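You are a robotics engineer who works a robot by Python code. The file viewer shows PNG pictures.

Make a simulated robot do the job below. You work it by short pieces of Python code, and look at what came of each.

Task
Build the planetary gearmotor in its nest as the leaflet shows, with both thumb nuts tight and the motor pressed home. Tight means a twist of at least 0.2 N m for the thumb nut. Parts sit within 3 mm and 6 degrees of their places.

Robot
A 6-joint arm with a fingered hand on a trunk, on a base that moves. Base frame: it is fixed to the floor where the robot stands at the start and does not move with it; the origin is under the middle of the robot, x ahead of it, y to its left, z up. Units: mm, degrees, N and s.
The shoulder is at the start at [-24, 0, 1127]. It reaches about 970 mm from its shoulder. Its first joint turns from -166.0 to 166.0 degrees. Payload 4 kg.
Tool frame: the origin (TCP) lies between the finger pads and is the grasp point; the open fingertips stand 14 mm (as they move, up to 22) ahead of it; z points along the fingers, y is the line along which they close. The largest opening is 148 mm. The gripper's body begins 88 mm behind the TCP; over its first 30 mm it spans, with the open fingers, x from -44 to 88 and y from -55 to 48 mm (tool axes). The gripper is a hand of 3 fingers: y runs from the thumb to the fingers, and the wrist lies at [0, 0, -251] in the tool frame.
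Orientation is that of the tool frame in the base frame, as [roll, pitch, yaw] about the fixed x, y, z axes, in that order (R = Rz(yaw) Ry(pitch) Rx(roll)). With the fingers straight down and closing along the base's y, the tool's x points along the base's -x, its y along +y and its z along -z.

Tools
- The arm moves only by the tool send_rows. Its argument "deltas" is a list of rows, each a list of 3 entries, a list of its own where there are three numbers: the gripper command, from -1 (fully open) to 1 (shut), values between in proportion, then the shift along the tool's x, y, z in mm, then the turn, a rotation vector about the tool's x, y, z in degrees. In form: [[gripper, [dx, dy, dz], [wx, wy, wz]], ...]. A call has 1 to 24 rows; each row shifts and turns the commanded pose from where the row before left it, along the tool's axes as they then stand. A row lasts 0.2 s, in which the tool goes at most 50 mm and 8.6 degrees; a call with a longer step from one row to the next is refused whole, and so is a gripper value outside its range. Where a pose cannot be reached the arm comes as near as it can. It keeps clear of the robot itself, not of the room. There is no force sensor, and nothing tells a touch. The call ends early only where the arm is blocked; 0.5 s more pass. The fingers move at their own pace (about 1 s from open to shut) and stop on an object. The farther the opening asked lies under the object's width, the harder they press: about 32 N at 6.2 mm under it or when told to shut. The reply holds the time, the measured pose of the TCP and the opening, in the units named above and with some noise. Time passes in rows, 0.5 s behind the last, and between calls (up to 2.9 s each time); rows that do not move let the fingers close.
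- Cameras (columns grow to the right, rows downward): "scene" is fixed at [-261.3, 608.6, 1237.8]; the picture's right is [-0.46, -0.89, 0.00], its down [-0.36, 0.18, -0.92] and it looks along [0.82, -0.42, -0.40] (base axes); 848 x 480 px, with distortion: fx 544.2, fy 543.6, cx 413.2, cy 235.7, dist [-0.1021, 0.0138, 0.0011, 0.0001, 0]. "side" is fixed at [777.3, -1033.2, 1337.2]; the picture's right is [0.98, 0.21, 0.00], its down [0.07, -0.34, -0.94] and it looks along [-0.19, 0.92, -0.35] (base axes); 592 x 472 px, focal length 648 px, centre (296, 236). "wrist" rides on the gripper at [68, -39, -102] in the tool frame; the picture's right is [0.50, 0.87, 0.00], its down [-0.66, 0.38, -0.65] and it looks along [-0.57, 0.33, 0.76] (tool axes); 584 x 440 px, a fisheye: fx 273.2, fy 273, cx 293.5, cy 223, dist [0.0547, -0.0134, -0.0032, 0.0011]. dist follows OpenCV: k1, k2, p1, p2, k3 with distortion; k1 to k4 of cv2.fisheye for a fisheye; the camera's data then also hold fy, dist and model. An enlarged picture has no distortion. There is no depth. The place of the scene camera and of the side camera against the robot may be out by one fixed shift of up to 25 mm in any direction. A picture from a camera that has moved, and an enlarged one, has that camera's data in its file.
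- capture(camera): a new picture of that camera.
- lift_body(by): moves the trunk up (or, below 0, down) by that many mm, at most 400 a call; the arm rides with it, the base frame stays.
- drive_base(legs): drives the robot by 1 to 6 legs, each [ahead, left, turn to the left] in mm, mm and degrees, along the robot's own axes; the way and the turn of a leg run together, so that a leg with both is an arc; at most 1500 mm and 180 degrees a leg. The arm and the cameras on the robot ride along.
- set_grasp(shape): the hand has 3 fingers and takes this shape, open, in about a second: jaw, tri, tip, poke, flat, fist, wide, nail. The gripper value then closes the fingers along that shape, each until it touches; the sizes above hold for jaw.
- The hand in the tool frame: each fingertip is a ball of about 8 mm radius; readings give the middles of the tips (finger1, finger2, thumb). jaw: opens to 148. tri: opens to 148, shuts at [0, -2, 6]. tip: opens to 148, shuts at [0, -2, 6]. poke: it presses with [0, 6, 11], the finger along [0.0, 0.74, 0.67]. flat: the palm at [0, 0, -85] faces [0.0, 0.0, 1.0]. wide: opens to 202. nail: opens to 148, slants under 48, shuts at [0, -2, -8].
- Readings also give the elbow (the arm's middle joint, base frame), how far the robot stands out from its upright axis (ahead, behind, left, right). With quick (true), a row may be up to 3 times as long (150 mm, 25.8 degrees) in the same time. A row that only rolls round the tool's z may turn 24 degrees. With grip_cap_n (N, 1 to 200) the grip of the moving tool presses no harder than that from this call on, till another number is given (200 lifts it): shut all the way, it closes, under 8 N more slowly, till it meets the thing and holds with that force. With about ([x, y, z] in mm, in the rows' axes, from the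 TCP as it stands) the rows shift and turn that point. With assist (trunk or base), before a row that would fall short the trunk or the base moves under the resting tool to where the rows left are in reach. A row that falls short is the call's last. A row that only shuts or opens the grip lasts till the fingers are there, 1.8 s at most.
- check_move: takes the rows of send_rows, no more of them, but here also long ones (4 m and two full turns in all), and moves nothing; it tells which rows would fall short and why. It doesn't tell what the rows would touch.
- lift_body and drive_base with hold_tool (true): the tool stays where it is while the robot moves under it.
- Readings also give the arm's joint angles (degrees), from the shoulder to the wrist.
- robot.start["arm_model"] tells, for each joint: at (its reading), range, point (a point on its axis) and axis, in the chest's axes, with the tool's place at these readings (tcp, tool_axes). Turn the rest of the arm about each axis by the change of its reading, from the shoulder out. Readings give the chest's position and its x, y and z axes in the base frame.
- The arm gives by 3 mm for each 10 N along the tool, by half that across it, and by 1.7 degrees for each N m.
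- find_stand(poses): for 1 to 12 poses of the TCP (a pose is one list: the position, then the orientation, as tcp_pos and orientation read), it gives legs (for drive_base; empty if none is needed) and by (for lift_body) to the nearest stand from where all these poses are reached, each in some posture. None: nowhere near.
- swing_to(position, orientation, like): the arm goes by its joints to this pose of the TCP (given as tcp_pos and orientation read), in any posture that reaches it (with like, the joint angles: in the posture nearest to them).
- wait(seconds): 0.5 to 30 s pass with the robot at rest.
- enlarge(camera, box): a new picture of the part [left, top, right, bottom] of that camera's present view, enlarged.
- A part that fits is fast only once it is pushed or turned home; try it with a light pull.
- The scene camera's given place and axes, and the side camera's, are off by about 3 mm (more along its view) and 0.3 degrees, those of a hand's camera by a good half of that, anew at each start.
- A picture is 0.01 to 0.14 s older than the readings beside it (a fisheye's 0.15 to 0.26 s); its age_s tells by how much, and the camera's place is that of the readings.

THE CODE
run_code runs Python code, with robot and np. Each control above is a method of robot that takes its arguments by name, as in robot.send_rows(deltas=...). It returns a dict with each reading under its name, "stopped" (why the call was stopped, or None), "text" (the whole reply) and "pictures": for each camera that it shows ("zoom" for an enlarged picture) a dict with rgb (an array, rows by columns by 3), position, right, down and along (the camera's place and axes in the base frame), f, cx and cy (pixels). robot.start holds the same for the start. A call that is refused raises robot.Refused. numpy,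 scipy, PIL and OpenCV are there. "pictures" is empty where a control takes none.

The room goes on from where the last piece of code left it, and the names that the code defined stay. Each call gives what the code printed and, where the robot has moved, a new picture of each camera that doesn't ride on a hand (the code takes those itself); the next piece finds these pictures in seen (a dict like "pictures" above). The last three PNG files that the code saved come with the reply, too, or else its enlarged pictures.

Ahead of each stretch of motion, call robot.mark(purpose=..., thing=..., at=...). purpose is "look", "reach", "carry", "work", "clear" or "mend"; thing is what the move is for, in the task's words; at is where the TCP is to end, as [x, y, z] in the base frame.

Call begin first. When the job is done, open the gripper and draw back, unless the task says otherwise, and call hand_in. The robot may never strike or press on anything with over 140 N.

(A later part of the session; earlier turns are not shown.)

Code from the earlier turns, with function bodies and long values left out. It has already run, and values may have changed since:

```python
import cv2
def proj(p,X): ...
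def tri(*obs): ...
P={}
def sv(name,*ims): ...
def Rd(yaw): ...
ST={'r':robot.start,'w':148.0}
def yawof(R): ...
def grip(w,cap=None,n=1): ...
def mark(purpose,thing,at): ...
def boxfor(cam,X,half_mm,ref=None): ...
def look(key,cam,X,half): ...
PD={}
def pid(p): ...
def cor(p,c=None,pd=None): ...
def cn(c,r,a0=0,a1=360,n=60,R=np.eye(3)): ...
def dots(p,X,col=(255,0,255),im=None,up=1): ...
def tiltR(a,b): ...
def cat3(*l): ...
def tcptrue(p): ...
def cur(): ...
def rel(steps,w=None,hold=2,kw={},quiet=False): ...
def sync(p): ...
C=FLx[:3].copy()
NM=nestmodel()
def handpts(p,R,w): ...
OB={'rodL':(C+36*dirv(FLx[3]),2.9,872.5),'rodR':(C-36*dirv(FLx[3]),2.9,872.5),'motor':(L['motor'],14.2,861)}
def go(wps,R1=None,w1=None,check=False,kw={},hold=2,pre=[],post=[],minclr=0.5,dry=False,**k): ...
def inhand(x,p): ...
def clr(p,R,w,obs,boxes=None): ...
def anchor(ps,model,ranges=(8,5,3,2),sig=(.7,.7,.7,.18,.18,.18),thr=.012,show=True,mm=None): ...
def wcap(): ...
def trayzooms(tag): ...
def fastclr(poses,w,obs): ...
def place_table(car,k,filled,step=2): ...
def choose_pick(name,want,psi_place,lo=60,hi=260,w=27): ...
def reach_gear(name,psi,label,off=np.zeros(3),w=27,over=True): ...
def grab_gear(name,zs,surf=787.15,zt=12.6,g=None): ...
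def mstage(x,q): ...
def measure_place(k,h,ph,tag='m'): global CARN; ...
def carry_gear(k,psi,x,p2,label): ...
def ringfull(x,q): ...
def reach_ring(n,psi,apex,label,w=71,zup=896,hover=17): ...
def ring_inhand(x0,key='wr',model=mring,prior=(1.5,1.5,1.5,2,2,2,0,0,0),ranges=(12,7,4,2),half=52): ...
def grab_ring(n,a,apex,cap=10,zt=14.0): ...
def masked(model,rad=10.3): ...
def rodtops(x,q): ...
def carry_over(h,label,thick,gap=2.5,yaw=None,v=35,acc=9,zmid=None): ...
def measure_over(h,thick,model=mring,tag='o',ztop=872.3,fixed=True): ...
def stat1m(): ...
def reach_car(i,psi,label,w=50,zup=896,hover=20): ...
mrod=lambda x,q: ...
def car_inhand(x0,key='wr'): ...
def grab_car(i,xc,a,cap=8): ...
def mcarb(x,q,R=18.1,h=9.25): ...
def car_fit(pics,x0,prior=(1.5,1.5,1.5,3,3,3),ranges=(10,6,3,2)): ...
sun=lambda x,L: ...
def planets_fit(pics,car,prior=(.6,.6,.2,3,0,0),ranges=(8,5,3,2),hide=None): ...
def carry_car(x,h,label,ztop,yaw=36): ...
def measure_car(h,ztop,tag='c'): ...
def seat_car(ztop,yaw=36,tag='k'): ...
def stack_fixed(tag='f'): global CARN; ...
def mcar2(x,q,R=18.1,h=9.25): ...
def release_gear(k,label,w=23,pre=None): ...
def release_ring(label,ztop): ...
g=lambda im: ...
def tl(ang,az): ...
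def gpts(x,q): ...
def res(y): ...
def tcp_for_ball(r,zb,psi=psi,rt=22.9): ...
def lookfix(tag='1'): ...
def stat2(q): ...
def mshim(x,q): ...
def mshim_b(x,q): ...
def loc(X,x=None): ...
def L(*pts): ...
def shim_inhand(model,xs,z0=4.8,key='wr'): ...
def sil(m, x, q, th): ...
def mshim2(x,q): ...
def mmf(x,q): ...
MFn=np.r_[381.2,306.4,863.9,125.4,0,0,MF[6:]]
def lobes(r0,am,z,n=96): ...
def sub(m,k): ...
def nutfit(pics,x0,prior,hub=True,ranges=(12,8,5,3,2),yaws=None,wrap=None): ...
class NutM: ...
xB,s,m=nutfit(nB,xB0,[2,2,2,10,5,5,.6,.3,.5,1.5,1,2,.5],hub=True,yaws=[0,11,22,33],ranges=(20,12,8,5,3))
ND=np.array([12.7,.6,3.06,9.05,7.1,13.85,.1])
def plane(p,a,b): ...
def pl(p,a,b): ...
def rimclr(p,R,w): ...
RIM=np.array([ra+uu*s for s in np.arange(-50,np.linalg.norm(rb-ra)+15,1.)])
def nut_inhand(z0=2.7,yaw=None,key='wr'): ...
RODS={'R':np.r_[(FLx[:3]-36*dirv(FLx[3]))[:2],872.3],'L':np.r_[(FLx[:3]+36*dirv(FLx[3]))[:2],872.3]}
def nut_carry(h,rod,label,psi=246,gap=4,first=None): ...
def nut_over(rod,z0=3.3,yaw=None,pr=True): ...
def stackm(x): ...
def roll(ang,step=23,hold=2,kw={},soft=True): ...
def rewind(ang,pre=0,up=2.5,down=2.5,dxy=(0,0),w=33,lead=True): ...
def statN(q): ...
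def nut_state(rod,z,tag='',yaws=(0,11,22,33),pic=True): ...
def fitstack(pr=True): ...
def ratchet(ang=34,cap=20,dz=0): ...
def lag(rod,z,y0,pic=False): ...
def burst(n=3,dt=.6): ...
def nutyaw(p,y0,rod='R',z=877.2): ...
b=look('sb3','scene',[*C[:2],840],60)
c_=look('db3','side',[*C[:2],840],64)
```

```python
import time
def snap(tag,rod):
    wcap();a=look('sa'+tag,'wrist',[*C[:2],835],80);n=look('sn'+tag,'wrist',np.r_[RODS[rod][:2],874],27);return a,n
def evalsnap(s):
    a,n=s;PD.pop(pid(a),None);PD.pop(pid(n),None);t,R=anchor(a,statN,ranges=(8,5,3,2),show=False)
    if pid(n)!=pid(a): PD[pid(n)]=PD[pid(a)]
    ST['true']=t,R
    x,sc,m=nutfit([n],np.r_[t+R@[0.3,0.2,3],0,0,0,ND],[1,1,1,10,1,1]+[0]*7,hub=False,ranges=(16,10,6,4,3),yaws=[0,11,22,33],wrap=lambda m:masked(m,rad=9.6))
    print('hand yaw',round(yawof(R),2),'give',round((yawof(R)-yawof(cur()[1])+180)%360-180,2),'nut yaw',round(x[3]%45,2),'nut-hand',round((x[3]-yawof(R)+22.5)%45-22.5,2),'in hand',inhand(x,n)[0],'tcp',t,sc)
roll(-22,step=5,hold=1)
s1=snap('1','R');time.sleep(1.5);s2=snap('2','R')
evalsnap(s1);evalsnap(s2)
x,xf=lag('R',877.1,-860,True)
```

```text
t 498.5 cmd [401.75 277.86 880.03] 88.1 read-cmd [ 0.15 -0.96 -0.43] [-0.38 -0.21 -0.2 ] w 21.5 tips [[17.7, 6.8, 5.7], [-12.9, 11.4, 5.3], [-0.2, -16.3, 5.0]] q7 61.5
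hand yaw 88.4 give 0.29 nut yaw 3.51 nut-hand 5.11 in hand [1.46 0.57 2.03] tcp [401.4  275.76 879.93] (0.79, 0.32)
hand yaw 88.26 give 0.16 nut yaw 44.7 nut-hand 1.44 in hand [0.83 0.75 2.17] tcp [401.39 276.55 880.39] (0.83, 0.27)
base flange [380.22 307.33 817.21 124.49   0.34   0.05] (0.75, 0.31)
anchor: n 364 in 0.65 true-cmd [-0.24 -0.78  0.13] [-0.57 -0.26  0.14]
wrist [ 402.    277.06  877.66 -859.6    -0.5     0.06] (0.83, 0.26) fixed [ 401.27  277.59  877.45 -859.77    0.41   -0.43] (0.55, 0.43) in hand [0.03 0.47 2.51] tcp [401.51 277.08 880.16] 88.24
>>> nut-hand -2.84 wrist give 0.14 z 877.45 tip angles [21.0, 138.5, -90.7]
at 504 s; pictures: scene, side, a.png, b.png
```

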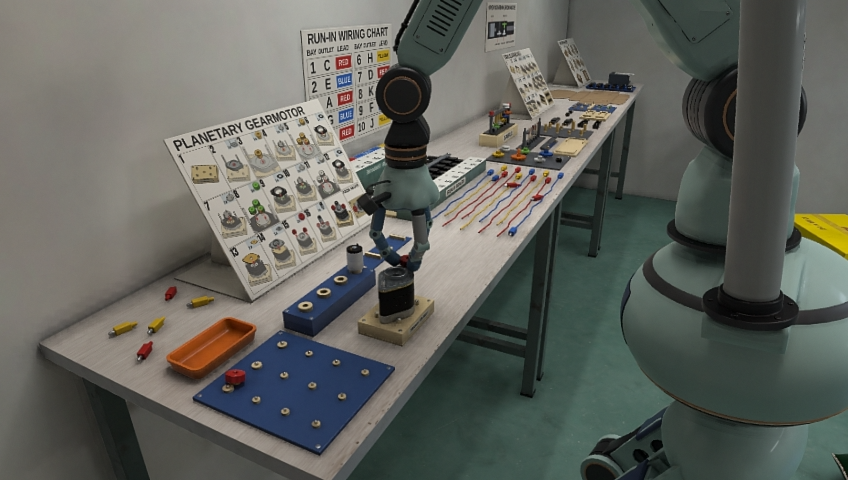

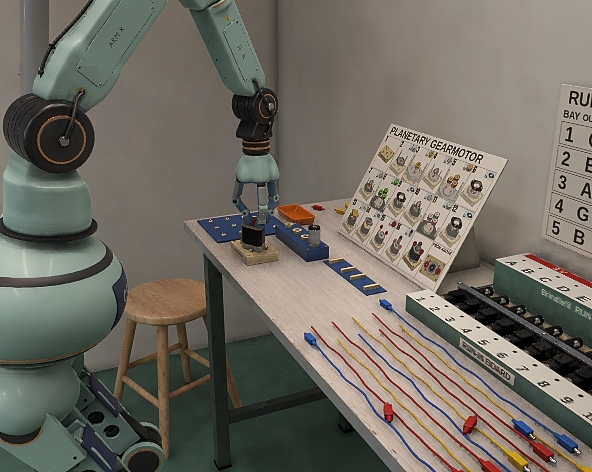

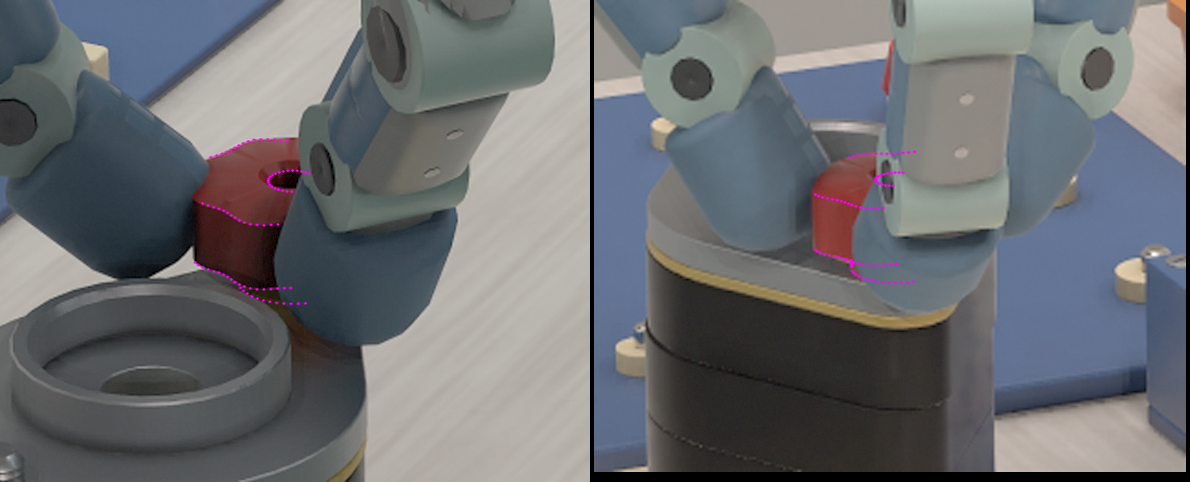

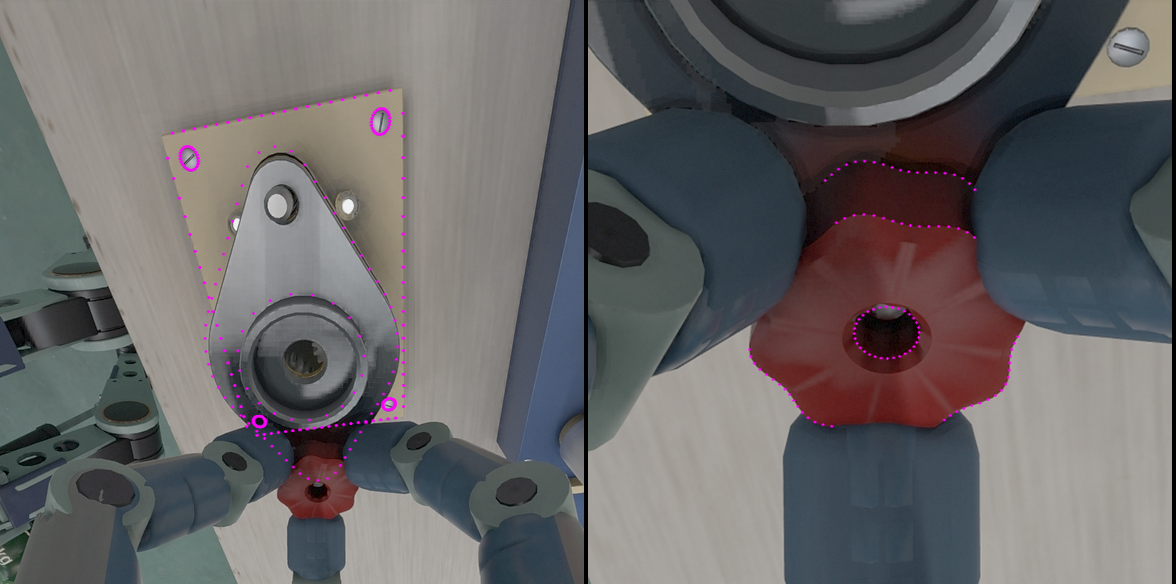

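```python
s3=snap('3','R');s3b=snap('3b','R')
rel([(0,0,0,0,46)]*3,hold=0)
s4=snap('4','R');s4b=snap('4b','R');ST['held']=0
fitstack()
for s_ in(s3,s3b,s4,s4b): evalsnap(s_)
x,xf=nut_state('R',877.1,yaws=[-862])
```

```text
t 509.4 cmd [401.75 277.86 880.03] 88.1 read-cmd [ 0.15 -0.46 -0.23] [-0.38 -0.21 -0.2 ] w 47.0 tips [[27.5, 15.6, 6.3], [-27.3, 16.2, 7.0], [-0.4, -31.0, 5.9]] q7 61.7
base flange [380.59 306.73 816.95 124.27   0.11  -0.04] (0.8, 0.36)
hand yaw 88.07 give -0.03 nut yaw 40.41 nut-hand -2.66 in hand [0.29 0.33 2.69] tcp [401.76 276.58 880.5 ] (0.65, 0.31)
hand yaw 88.08 give -0.02 nut yaw 40.54 nut-hand -2.54 in hand [0.28 0.34 2.71] tcp [401.78 276.63 880.49] (0.65, 0.37)
hand yaw 88.06 give -0.04 nut yaw 40.39 nut-hand -2.66 in hand [-0.24  0.36  3.33] tcp [401.6  276.89 880.62] (0.89, 0.24)
hand yaw 88.07 give -0.04 nut yaw 40.44 nut-hand -2.63 in hand [-0.23  0.35  3.31] tcp [401.61 276.88 880.65] (0.86, 0.24)
base flange [380.58 306.74 816.95 124.26   0.14  -0.07] (0.78, 0.35)
anchor: n 390 in 0.66 true-cmd [-0.19 -0.95  0.67] [-0.55 -0.33 -0.05]
wrist [ 401.95  276.72  877.57 -859.64   -0.1     0.11] (0.84, 0.27) fixed [ 401.3   277.27  877.07 -858.68    0.49   -0.26] (0.61, 0.5) in hand [-0.14  0.36  3.14] tcp [401.56 276.91 880.71] 88.05
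at 509 s; pictures: scene, side, a.png, b.png
```

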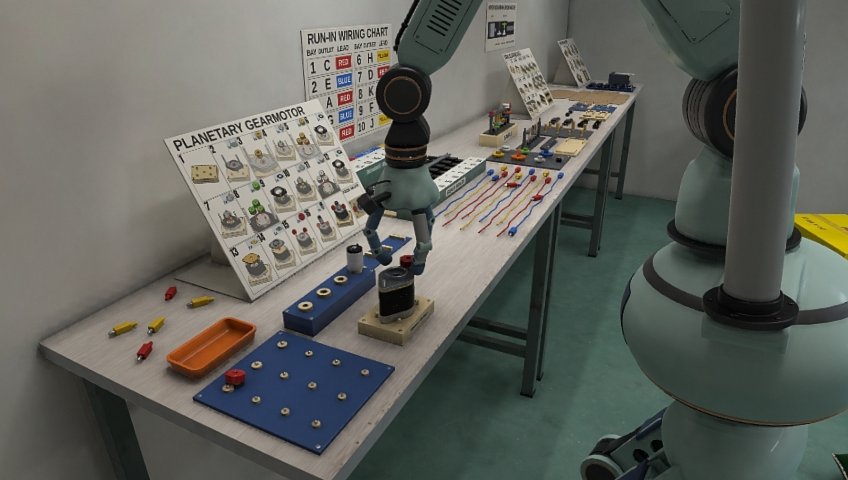

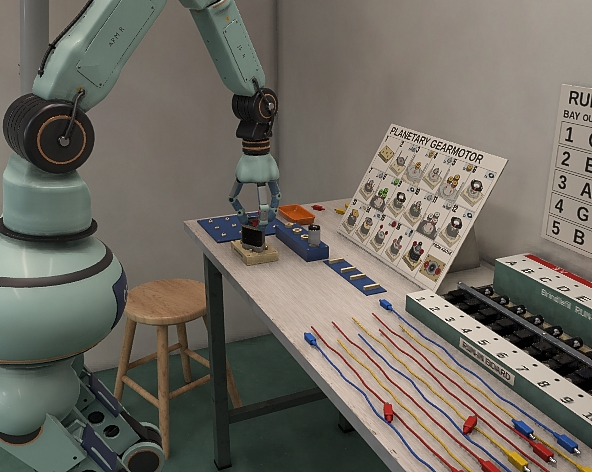

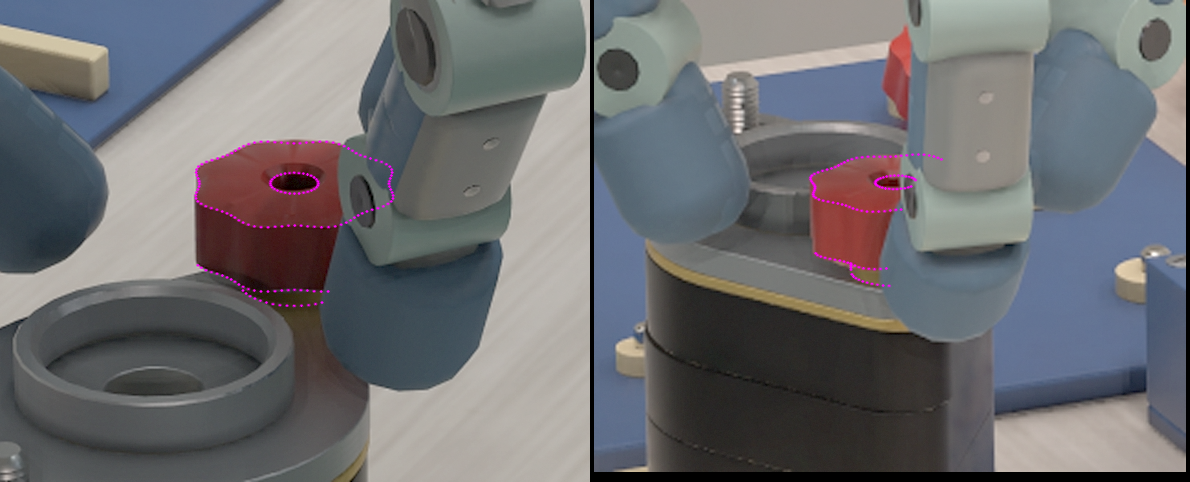

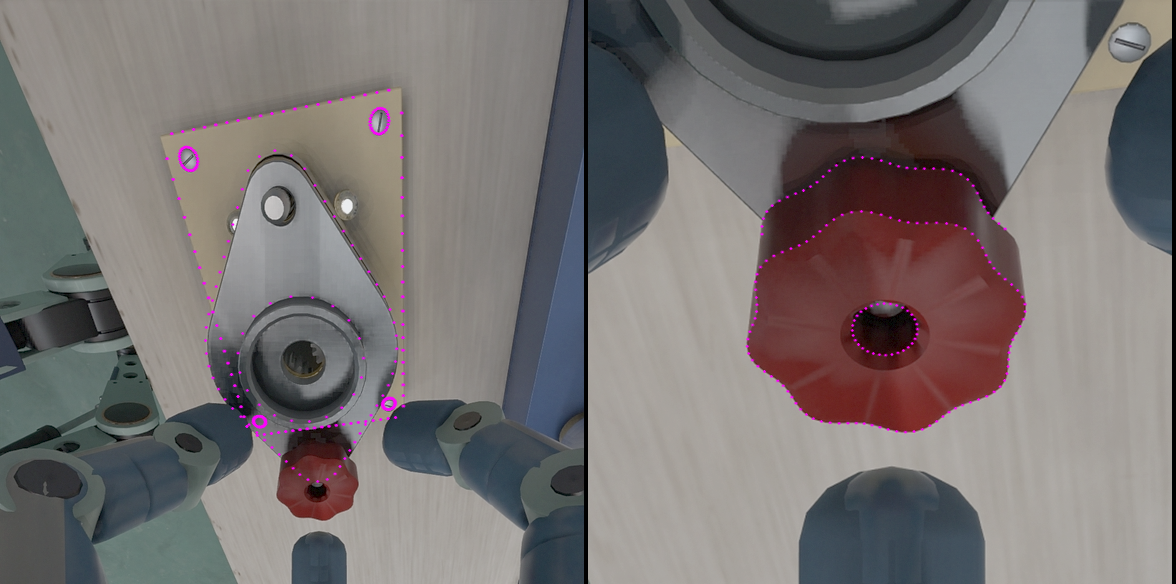

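```python
def give(a,ref):
    # hand pose of picture a against picture ref, from the nest's screws and edges and the bench's grain
    qr=cor(ref);A=cv2.cvtColor(np.uint8(ref['rgb']),cv2.COLOR_RGB2GRAY);B=cv2.cvtColor(np.uint8(a['rgb']),cv2.COLOR_RGB2GRAY)
    nrm=lambda I:np.uint8(np.clip(128+400*(cv2.GaussianBlur(I.astype(float),(0,0),1.)/cv2.GaussianBlur(I.astype(float),(0,0),12)-1),0,255))
    PD.pop(pid(a),None);t,R=anchor(a,lambda q:cat3(NM),ranges=(8,5,3,2),show=False)
    return t,R
def yawonly(a):
    PD.pop(pid(a),None);t,R=anchor(a,lambda q:masked(lambda x,q:cat3(NM),rad=11)(None,q),ranges=(8,5,3,2,1.5),show=False,sig=(1,1,1,.3,.3,.4));return round((yawof(R)-yawof(cur()[1])+180)%360-180,2),t
for s_ in(s1,s2,s3,s3b,s4,s4b): print(yawonly(s_[0]))
sv('a.png',g(s1[1]['rgb']),g(s3[1]['rgb']));sv('b.png',g(s1[0]['rgb']),g(s3[0]['rgb']))
```

```text
(np.float64(0.37), array([401.58, 275.91, 879.94]))
(np.float64(0.23), array([401.63, 276.76, 880.26]))
(np.float64(-0.03), array([401.82, 276.47, 880.65]))
(np.float64(-0.03), array([401.81, 276.48, 880.67]))
(np.float64(-0.06), array([401.7 , 276.79, 880.92]))
(np.float64(-0.06), array([401.71, 276.8 , 880.93]))
at 509 s; pictures: a.png, b.png
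```

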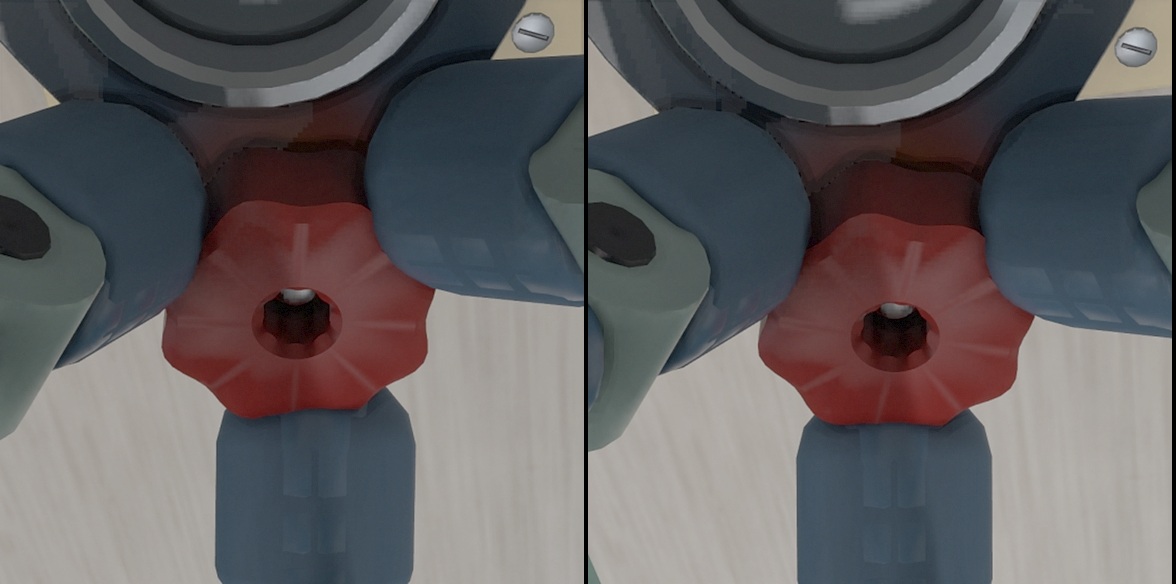

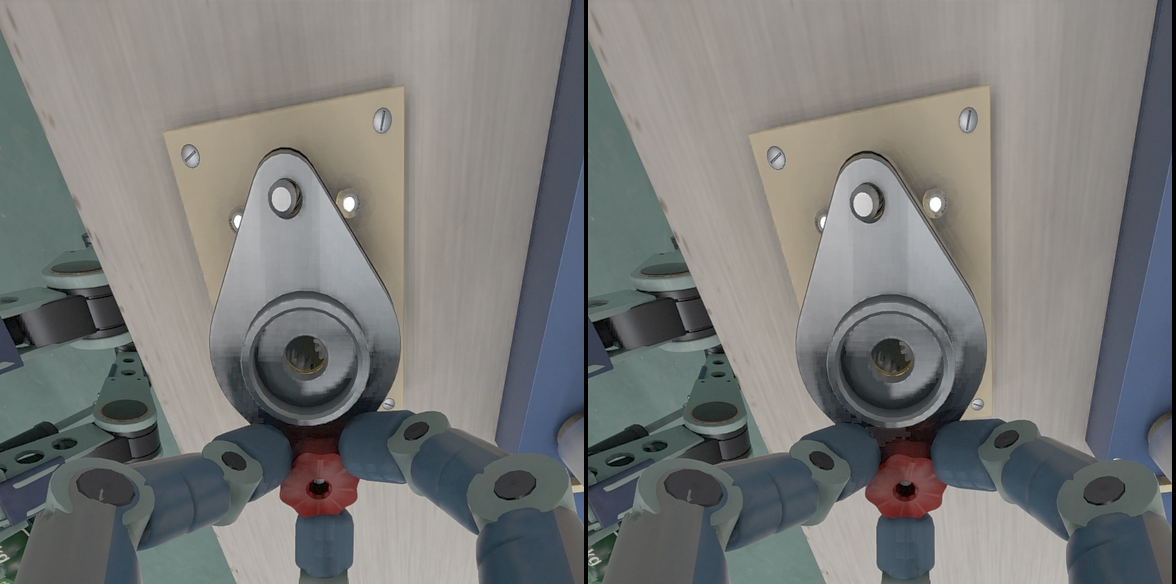

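```python
def snapf(tag,bxs):
    out=[]
    for k,bx in zip('an',bxs):
        p=robot.enlarge(camera='wrist',box=list(bx))['pictures']['zoom'];p['cam']='wrist';P['s'+k+tag]=p;out.append(p)
    return out
def evalsnap(s,base0=None):
    a,n=s;PD.pop(pid(n),None);ST['true']=cur();gv,t=yawonly(a)
    if pid(n)!=pid(a):
        tt,R=tcptrue(a);t0,R0=tcptrue(n)
    ST['true']=t,R=tcptrue(a)
    x,sc,m=nutfit([n],np.r_[tcptrue(n)[0]+R@[0.3,0.2,3],0,0,0,ND],[1,1,1,10,1,1]+[0]*7,hub=False,ranges=(16,10,6,4,3),yaws=[0,11,22,33],wrap=lambda m:masked(m,rad=9.6))
    nh=(x[3]-yawof(tcptrue(n)[1])+22.5)%45-22.5
    print('give',gv,'nut yaw',round((nh+yawof(R))%45,2),'nut-hand',round(nh,2),'in hand',inhand(x,n)[0],'tcp',t.round(2),sc)
    return gv
def firm(rod,back,ang,cap,step=6,waits=(1.0,1.0),dxyz=(0,0,0)):
    d=np.array(dxyz,float)
    rel([(*(d/2),back*.25,42),(*(d/2),back*.5,36),(0,0,0,back*.25,30),(0,0,0,0,30)],hold=0,kw={'grip_cap_n':cap},quiet=True)
    grip(0);ST['held']=25
    s0=snap('0',rod)
    roll(-ang,step=step,hold=0)
    wcap();bxs=[boxfor('wrist',[*C[:2],835],80),boxfor('wrist',np.r_[RODS[rod][:2],874],27)]
    S=[snapf('a',bxs)]
    for i,w in enumerate(waits): robot.wait(seconds=w);S.append(snapf('b%d'%i,bxs))
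    rel([(0,0,0,0,46)]*3,hold=0);ST['held']=0
    S.append(snapf('r',bxs))
    for s_ in S: evalsnap(s_)
    return s0,S
s0,S=firm('R',22,24,26)
x,xf=nut_state('R',877.05,yaws=[-870,-880])
```

```text
t 511.6 cmd [401.75 277.86 880.03] 110.1 read-cmd [ 0.35 -0.56 -0.73] [-0.36 -0.37 -0.  ] w 30.6 tips [[15.0, 8.9, 3.0], [-14.4, 8.7, 3.2], [0.3, -19.6, 3.5]] q7 39.8
t 514.0 cmd [401.75 277.86 880.03] 86.1 read-cmd [-0.45 -0.26 -0.83] [-0.08 -0.22  0.3 ] w 30.2 tips [[16.1, 6.6, 2.7], [-14.3, 11.0, 3.0], [0.0, -18.4, 2.3]] q7 62.8
t 517.9 cmd [401.75 277.86 880.03] 86.1 read-cmd [-0.75 -0.36  0.47] [ 0.01 -0.32 -0.  ] w 46.7 tips [[26.7, 16.0, 6.2], [-26.3, 14.8, 6.0], [-1.0, -30.6, 5.5]] q7 63.0
give 0.33 nut yaw 35.83 nut-hand -5.61 in hand [-0.16 -0.42  2.67] tcp [401.89 276.76 880.37] (0.59, 0.26)
give 0.5 nut yaw 24.74 nut-hand -16.86 in hand [-1.29 -0.81  2.7 ] tcp [401.97 277.44 879.72] (0.61, 0.35)
give 0.25 nut yaw 21.23 nut-hand -20.12 in hand [-1.59 -0.77  2.71] tcp [402.33 277.39 879.71] (0.58, 0.34)
give 0.06 nut yaw 21.42 nut-hand -19.74 in hand [-0.36 -0.13  4.2 ] tcp [402.03 276.81 881.36] (0.88, 0.25)
base flange [380.63 306.66 816.94 124.12   0.12  -0.05] (0.82, 0.29)
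anchor: n 372 in 0.68 true-cmd [ 0.01 -1.03  0.99] [-0.11 -0.45  0.01]
wrist [ 401.65  276.39  876.73 -878.62   -0.12    0.05] (0.89, 0.24) fixed [ 401.34  277.08  876.97 -878.2     0.53   -0.05] (0.59, 0.52) in hand [-0.42 -0.14  4.3 ] tcp [401.76 276.83 881.03] 86.11
at 518 s; pictures: scene, side, a.png, b.png
```

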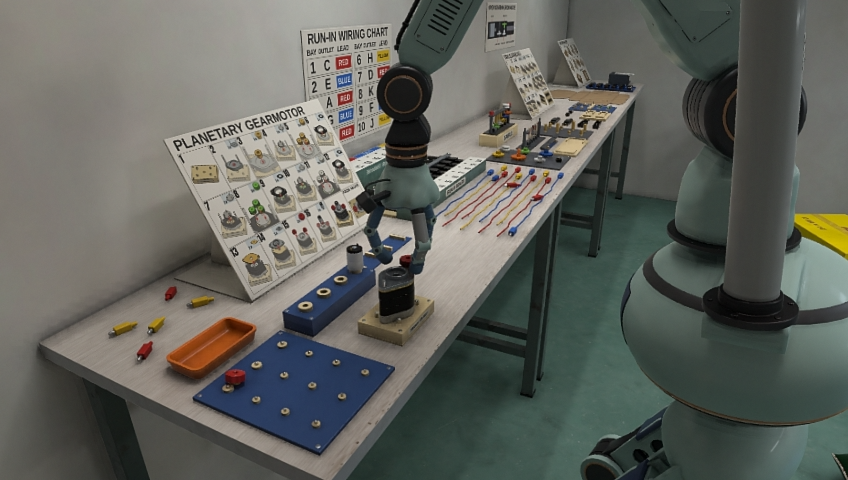

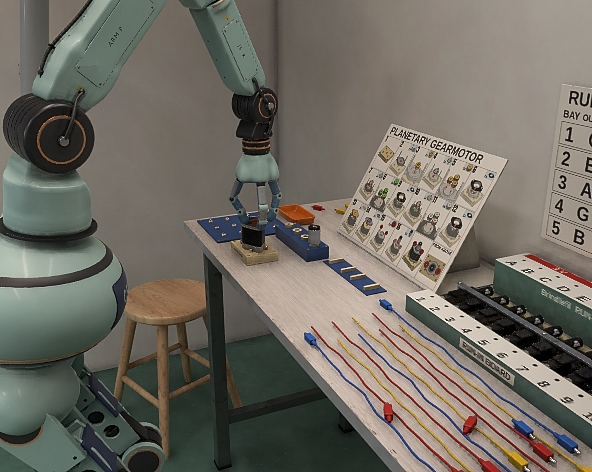

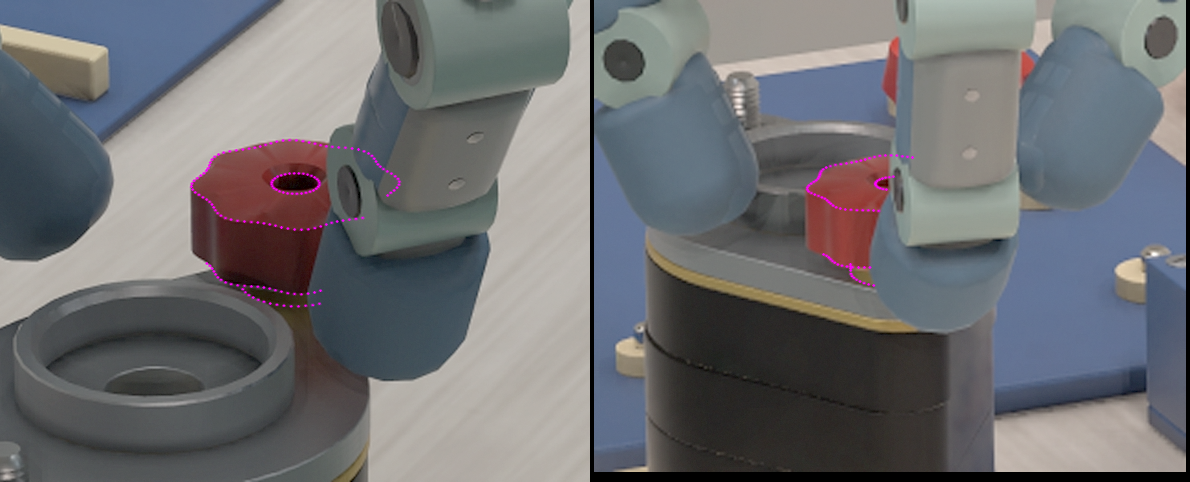

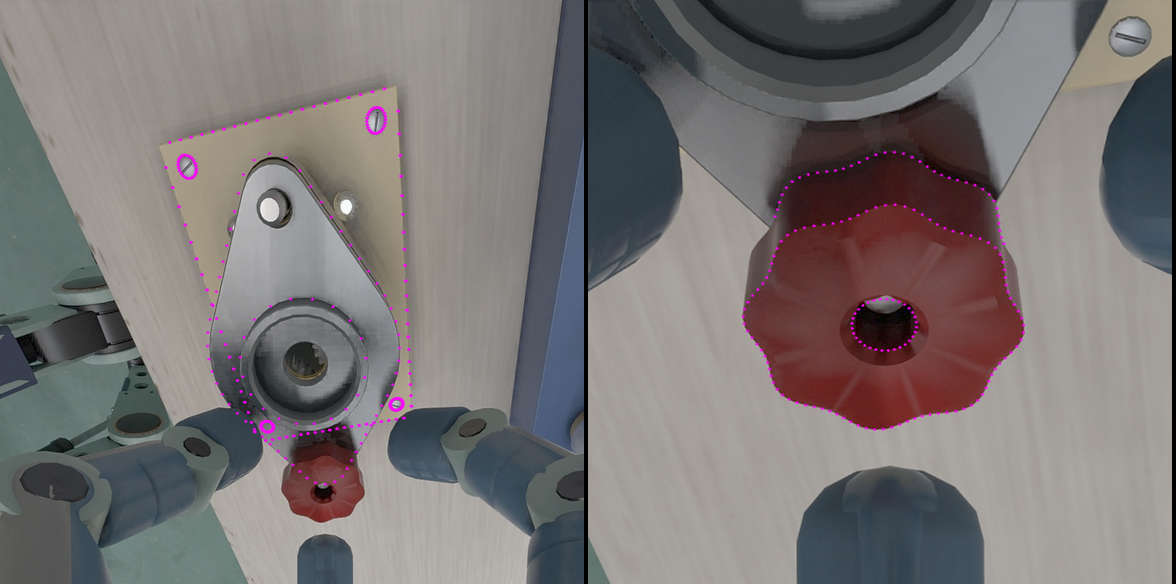

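```python
def firm(rod,back,ang,cap,step=6,waits=(1.0,1.0),dxyz=(0,0,0)):
    d=np.array(dxyz,float)
    rel([(*(d/2),back*.25,38),(*(d/2),back*.5,30),(0,0,0,back*.25,30)],hold=2,kw={'grip_cap_n':cap},quiet=True)
    grip(0);ST['held']=25
    roll(-ang,step=step,hold=0)
    wcap();bxs=[boxfor('wrist',[*C[:2],835],80),boxfor('wrist',np.r_[RODS[rod][:2],874],27)]
    S=[snapf('a',bxs)]
    for i,w in enumerate(waits): robot.wait(seconds=w);S.append(snapf('b%d'%i,bxs))
    rel([(0,0,0,0,46)]*3,hold=0);ST['held']=0
    S.append(snapf('r',bxs))
    for s_ in S: evalsnap(s_)
    return S
S=firm('R',24,28,28,waits=(.5,.5,1.),dxyz=(0,0,-.4))
x,xf=nut_state('R',876.95,yaws=[-890,-900])
```

```text
t 520.3 cmd [401.75 277.86 879.63] 110.1 read-cmd [-0.85 -0.06 -0.13] [-0.21 -0.21 -0.  ] w 20.5 tips [[14.9, 8.8, 4.9], [-15.3, 8.9, 6.2], [0.1, -18.3, 5.5]] q7 39.5
t 522.0 cmd [401.75 277.86 879.63] 82.1 read-cmd [-0.95 -0.16 -1.13] [-0.2 -0.2  0.4] w 21.0 tips [[17.1, 5.5, 5.1], [-11.6, 11.6, 4.9], [-0.3, -18.3, 4.9]] q7 66.6
t 525.6 cmd [401.75 277.86 879.63] 82.1 read-cmd [ 0.15 -0.56 -0.53] [-0.11 -0.31  0.1 ] w 47.5 tips [[27.7, 16.5, 6.2], [-27.7, 15.9, 6.5], [0.2, -30.9, 6.4]] q7 67.1
give 0.95 nut yaw 15.52 nut-hand 22.47 in hand [1.33 0.34 2.35] tcp [402.37 275.81 880.46] (0.6, 0.47)
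give 0.46 nut yaw 12.54 nut-hand 19.99 in hand [1.1  0.14 2.4 ] tcp [402.18 276.1  880.38] (0.59, 0.37)
give 0.55 nut yaw 8.75 nut-hand 16.1 in hand [0.54 0.11 2.39] tcp [402.41 276.37 879.45] (0.59, 0.39)
give 0.6 nut yaw 5.42 nut-hand 12.72 in hand [-0.06 -0.09  2.59] tcp [402.29 276.6  879.83] (0.61, 0.4)
give 0.15 nut yaw 5.74 nut-hand 13.49 in hand [-0.19 -0.01  4.14] tcp [402.36 276.34 880.13] (0.89, 0.23)
base flange [381.11 306.41 816.91 123.97   0.01  -0.22] (0.83, 0.28)
anchor: n 369 in 0.75 true-cmd [ 0.37 -1.53  0.52] [-0.1  -0.32  0.12]
wrist [ 402.13  276.13  876.05 -894.28    0.09    0.26] (0.89, 0.25) fixed [ 401.51  276.96  876.98 -893.97    0.3    -0.27] (0.61, 0.39) in hand [-0.17 -0.01  4.11] tcp [402.12 276.33 880.16] 82.22
at 526 s; pictures: scene, side, a.png, b.png
```

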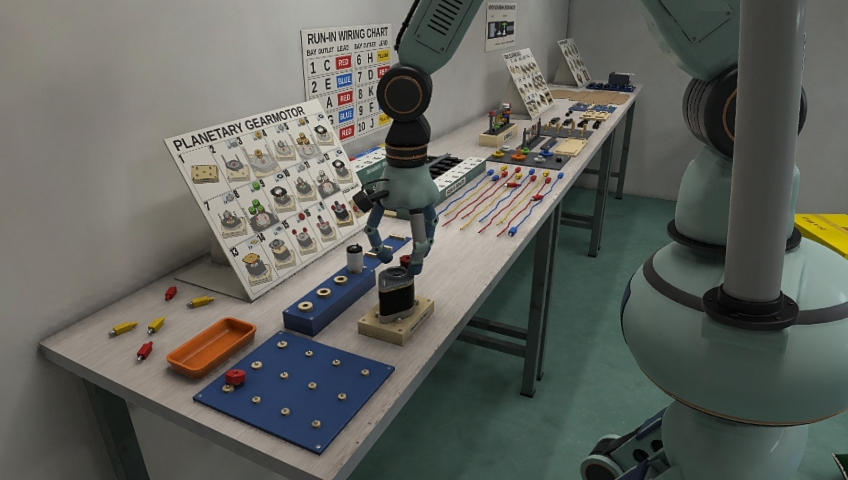

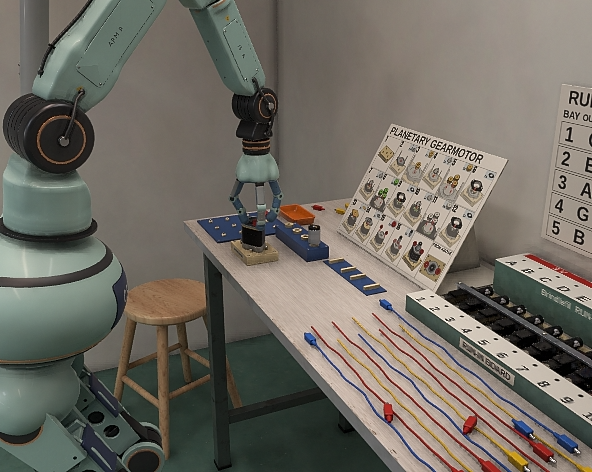

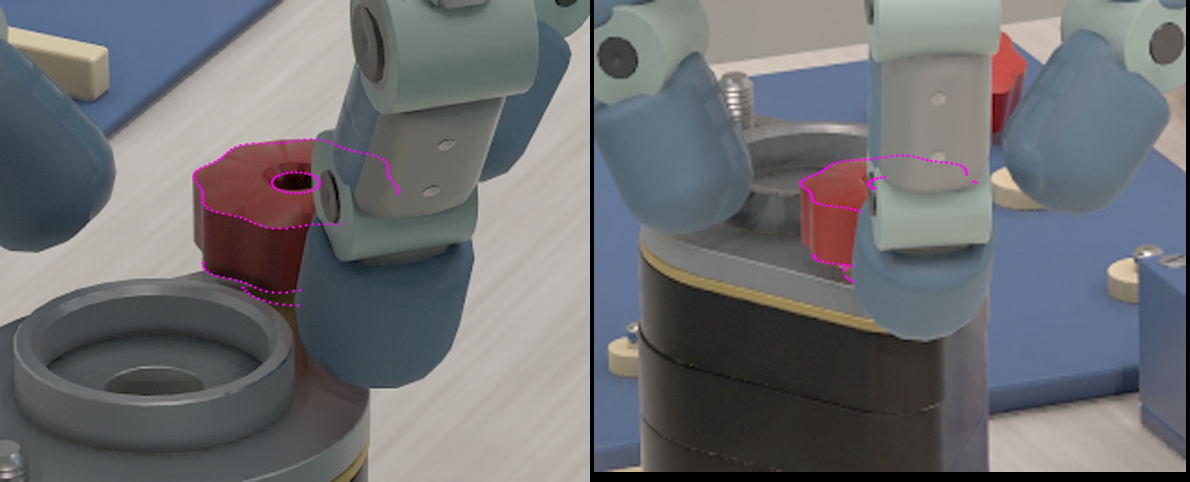

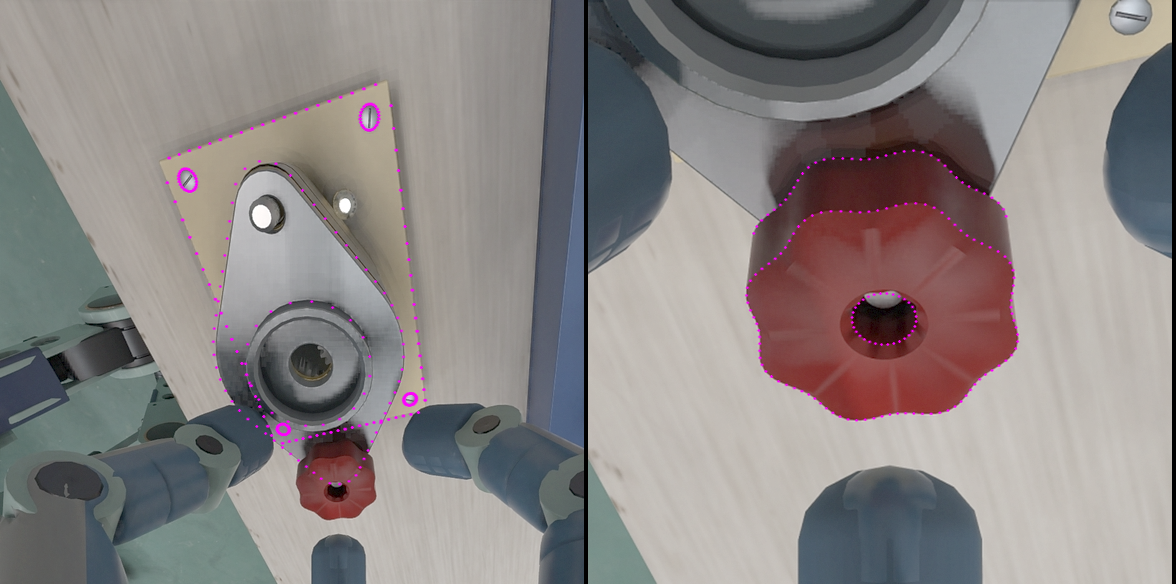

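```python
n1=look('n1','scene',xB[:3],36);n2=look('n2','side',xB[:3],44)
xB2,s,m=nutfit([n1],np.r_[xB[:6],ND],[1,1,.3,3,2,2]+[0]*7,hub=True,ranges=(6,4,3));print(xB2[:6],s)
sv('a.png',dots(n1,m(xB2,cor(n1))[0],im=g(n1['rgb']))[:,130:720],dots(n2,m(xB2,cor(n2))[0],im=g(n2['rgb'])))
pB=np.array([324.6,573.0,795.]);pA=np.array([357.5,529.7,795.])
print(tri(cor(n1),*proj(cor(n1),[pB])[0]) if 0 else '', proj(cor(n1),np.array([pB])))
OB['pnA']=(pA,2.6,795.3);OB['pnAb']=(pA,7,791.2);OB['pnB']=(pB,2.6,795.3);OB['pnBb']=(pB,7,791.2)
sv('b.png',dots(n1,np.r_[cn([*pB[:2],791.1],7,n=30)[0],cn([*pB[:2],795],2.4,n=12)[0],cn([*pA[:2],791.1],7,n=30)[0]],im=g(n1['rgb'])))
xB=np.r_[xB[:6],ND];RB=tiltR(xB[4],xB[5]);res=[]
for ps in range(150,200,5):
  for ta in range(-90,-19,10):
    for tm in(9,12,15,18):
      R=tiltR(*tl(tm,ta))@Rd(ps)
      for dz in(1,1.5,2,2.5,3,3.5):
        p=xB[:3]+RB@[0,0,dz-6]+R@[0,0,-6]
        T=np.array([p+R@[19.5*np.cos(np.radians(a)),19.5*np.sin(np.radians(a)),5.7] for a in(30,150,270)]);hz=((T-xB[:3])@RB)[:,2]
        if hz.max()>-2 or hz.min()<-6: continue
        X,rad=handpts(p,R,33);c=[(X[:,2]-rad).min()-787.15,rimclr(p,R,33),min(clr(p,R,33,{k:OB[k] for k in('pnA','pnAb','pnB','pnBb')}).values())]
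        res.append((round(min(c),2),ps,ta,tm,dz,np.round(c,1).tolist(),hz.round(1).tolist(),round(np.degrees(np.arccos(-R[:,2]@RB[:,2])),1)))
res.sort(reverse=True)
for r_ in res[:12]: print(r_)
```

```text
[336.03 560.94 802.15  15.33  12.44  13.39] (0.7, 0.45)
 [[367.03 334.86]]
(np.float64(-0.64), 160, -50, 15, 2, [-0.6, -0.3, 2.2], [-4.9, -2.4, -3.8], np.float64(4.4))
(np.float64(-0.85), 160, -50, 18, 2.5, [-0.8, -0.9, 3.5], [-3.4, -2.4, -3.8], np.float64(2.6))
(np.float64(-1.07), 155, -40, 12, 2, [-1.1, 0.3, 1.5], [-6.0, -2.3, -2.9], np.float64(6.8))
(np.float64(-1.09), 160, -40, 15, 3, [-0.6, -1.1, 2.9], [-4.0, -2.1, -2.0], np.float64(3.9))
(np.float64(-1.11), 165, -50, 15, 2, [-1.1, -0.8, 2.2], [-5.0, -2.4, -3.7], np.float64(4.4))
(np.float64(-1.11), 155, -50, 15, 2, [-1.1, 0.5, 2.4], [-4.9, -2.3, -3.9], np.float64(4.4))
(np.float64(-1.12), 160, -50, 15, 1.5, [-1.1, -0.6, 1.9], [-5.4, -2.9, -4.3], np.float64(4.4))
(np.float64(-1.12), 150, -60, 15, 1.5, [-1.1, 2.9, 2.5], [-5.2, -2.0, -5.4], np.float64(6.4))
(np.float64(-1.27), 160, -50, 18, 2, [-1.3, -1.2, 3.1], [-3.9, -2.9, -4.3], np.float64(2.6))
(np.float64(-1.27), 150, -60, 18, 2, [-1.3, 2.5, 3.6], [-3.7, -2.1, -5.4], np.float64(5.6))
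(np.float64(-1.35), 165, -50, 18, 2.5, [-1.4, -1.2, 3.5], [-3.5, -2.3, -3.8], np.float64(2.6))
(np.float64(-1.35), 155, -50, 18, 2.5, [-1.4, -0.1, 3.7], [-3.3, -2.4, -3.9], np.float64(2.6))
at 526 s; pictures: a.png, b.png
```

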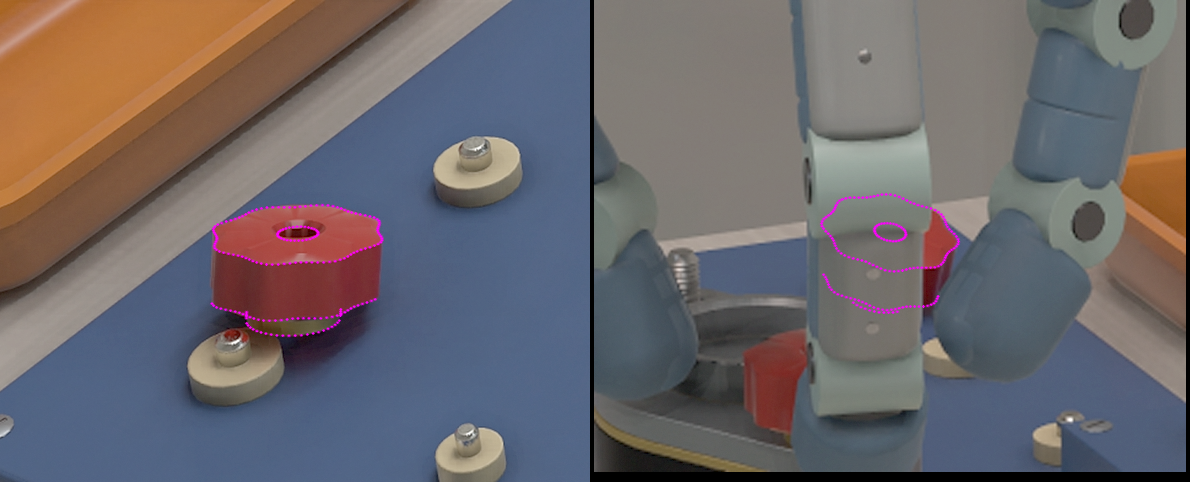

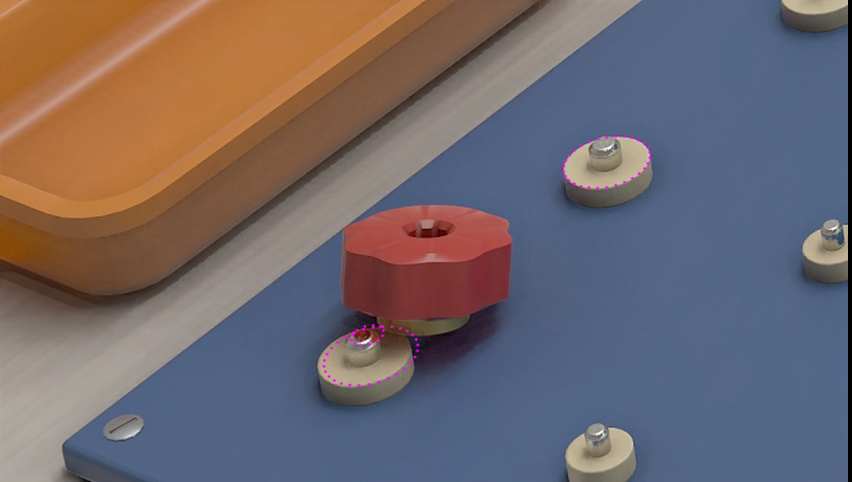

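```python
pB=np.array([323.2,572.8,795.]);OB['pnB']=(pB,2.6,795.3);OB['pnBb']=(pB,7,791.2)
RgB=tiltR(*tl(15,-50))@Rd(158)
def tgB(x,dz=2.5): return x[:3]+tiltR(x[4],x[5])@[0,0,dz-6]+RgB@[0,0,-6]
tg=tgB(xB);hov=tg+RgB@[0,0,-18]
for w in(31,33): print([(round(rimclr(tg+RgB@[0,0,-s],RgB,w),1),round((lambda X,r:(X[:,2]-r).min())(*handpts(tg+RgB@[0,0,-s],RgB,w))-787.15,1)) for s in(0,2,5,10)])
OB['nutR']=(np.r_[RODS['R'][:2],877],13.4,878);OB['rodR']=(RODS['R'].copy(),2.9,872.5);OB['rodL']=(RODS['L'].copy(),2.9,872.5);OB['boss']=(MFn[:3].copy(),17.1,870);OB['flange']=(MFn[:3].copy(),26.5,864);OB.pop('nutB')
sync(P['wa']);p,R=cur();mark('reach','second thumb nut',tg)
u=hov-p;u[2]=0;u/=np.linalg.norm(u)
go([p+[0,0,30],np.r_[(p+110*u)[:2],p[2]+28],hov+RgB@[0,0,-26],hov],RgB,32,rad=[12,60,16],v=40,acc=12,rs=(24,14),ws=(24,30),check=True,minclr=1)
wcap();zs=trayzooms('B')
PEG=[(k,v) for k,v in OB.items() if k.startswith('p') and k.endswith('b')]
def statP(q): return cat3(*[cn([*v[0][:2],791.1],{'pnAb':7,'pnBb':7,'pBushb':7.4}.get(k,5.0),n=24) for k,v in PEG])
aw=look('wn','wrist',xB[:3]-[0,0,3],26);n1=look('n1','scene',xB[:3],42);n2=look('n2','side',xB[:3],52);ST['true']=tcptrue(aw)
x,s,m=nutfit([aw],xB,[2,2,2,5,2,2]+[0]*7,hub=False,ranges=(24,14,8,5,3),wrap=masked);print(x[:6],s,'in hand',inhand(x,aw)[0],'wanted',RgB.T@(xB[:3]-hov))
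sv('a.png',dots(aw,m(x,cor(aw))[0],im=g(aw['rgb'])),dots(zs[0],np.r_[statP(0)[0],RIM[::3]],im=g(zs[0]['rgb'])));sv('b.png',g(n1['rgb']),g(n2['rgb']))
```

```text
[(np.float64(0.6), np.float64(-0.2)), (np.float64(2.0), np.float64(1.7)), (np.float64(4.0), np.float64(4.6)), (np.float64(7.5), np.float64(9.4))]
[(np.float64(0.3), np.float64(-0.4)), (np.float64(1.7), np.float64(1.6)), (np.float64(3.7), np.float64(4.5)), (np.float64(7.0), np.float64(9.3))]
clearance {'flange': 3.0, 'boss': 3.5}
18 rows; t 529.5 cmd [339.2  557.08 821.96] 158.8 read-cmd [ 0.5   0.02 -0.86] [-0.2  -0.04 -0.09] w 31.2 tips [[20.8, 12.4, 6.4], [-20.8, 11.8, 6.4], [0.1, -23.9, 5.5]] q7 -11.9
[335.73 561.18 801.62  15.98  12.65  14.34] (0.91, 0.24) in hand [ 0.88 -0.23 20.58] wanted [-0.27  0.03 20.51]
at 529 s; pictures: scene, side, a.png, b.png
```

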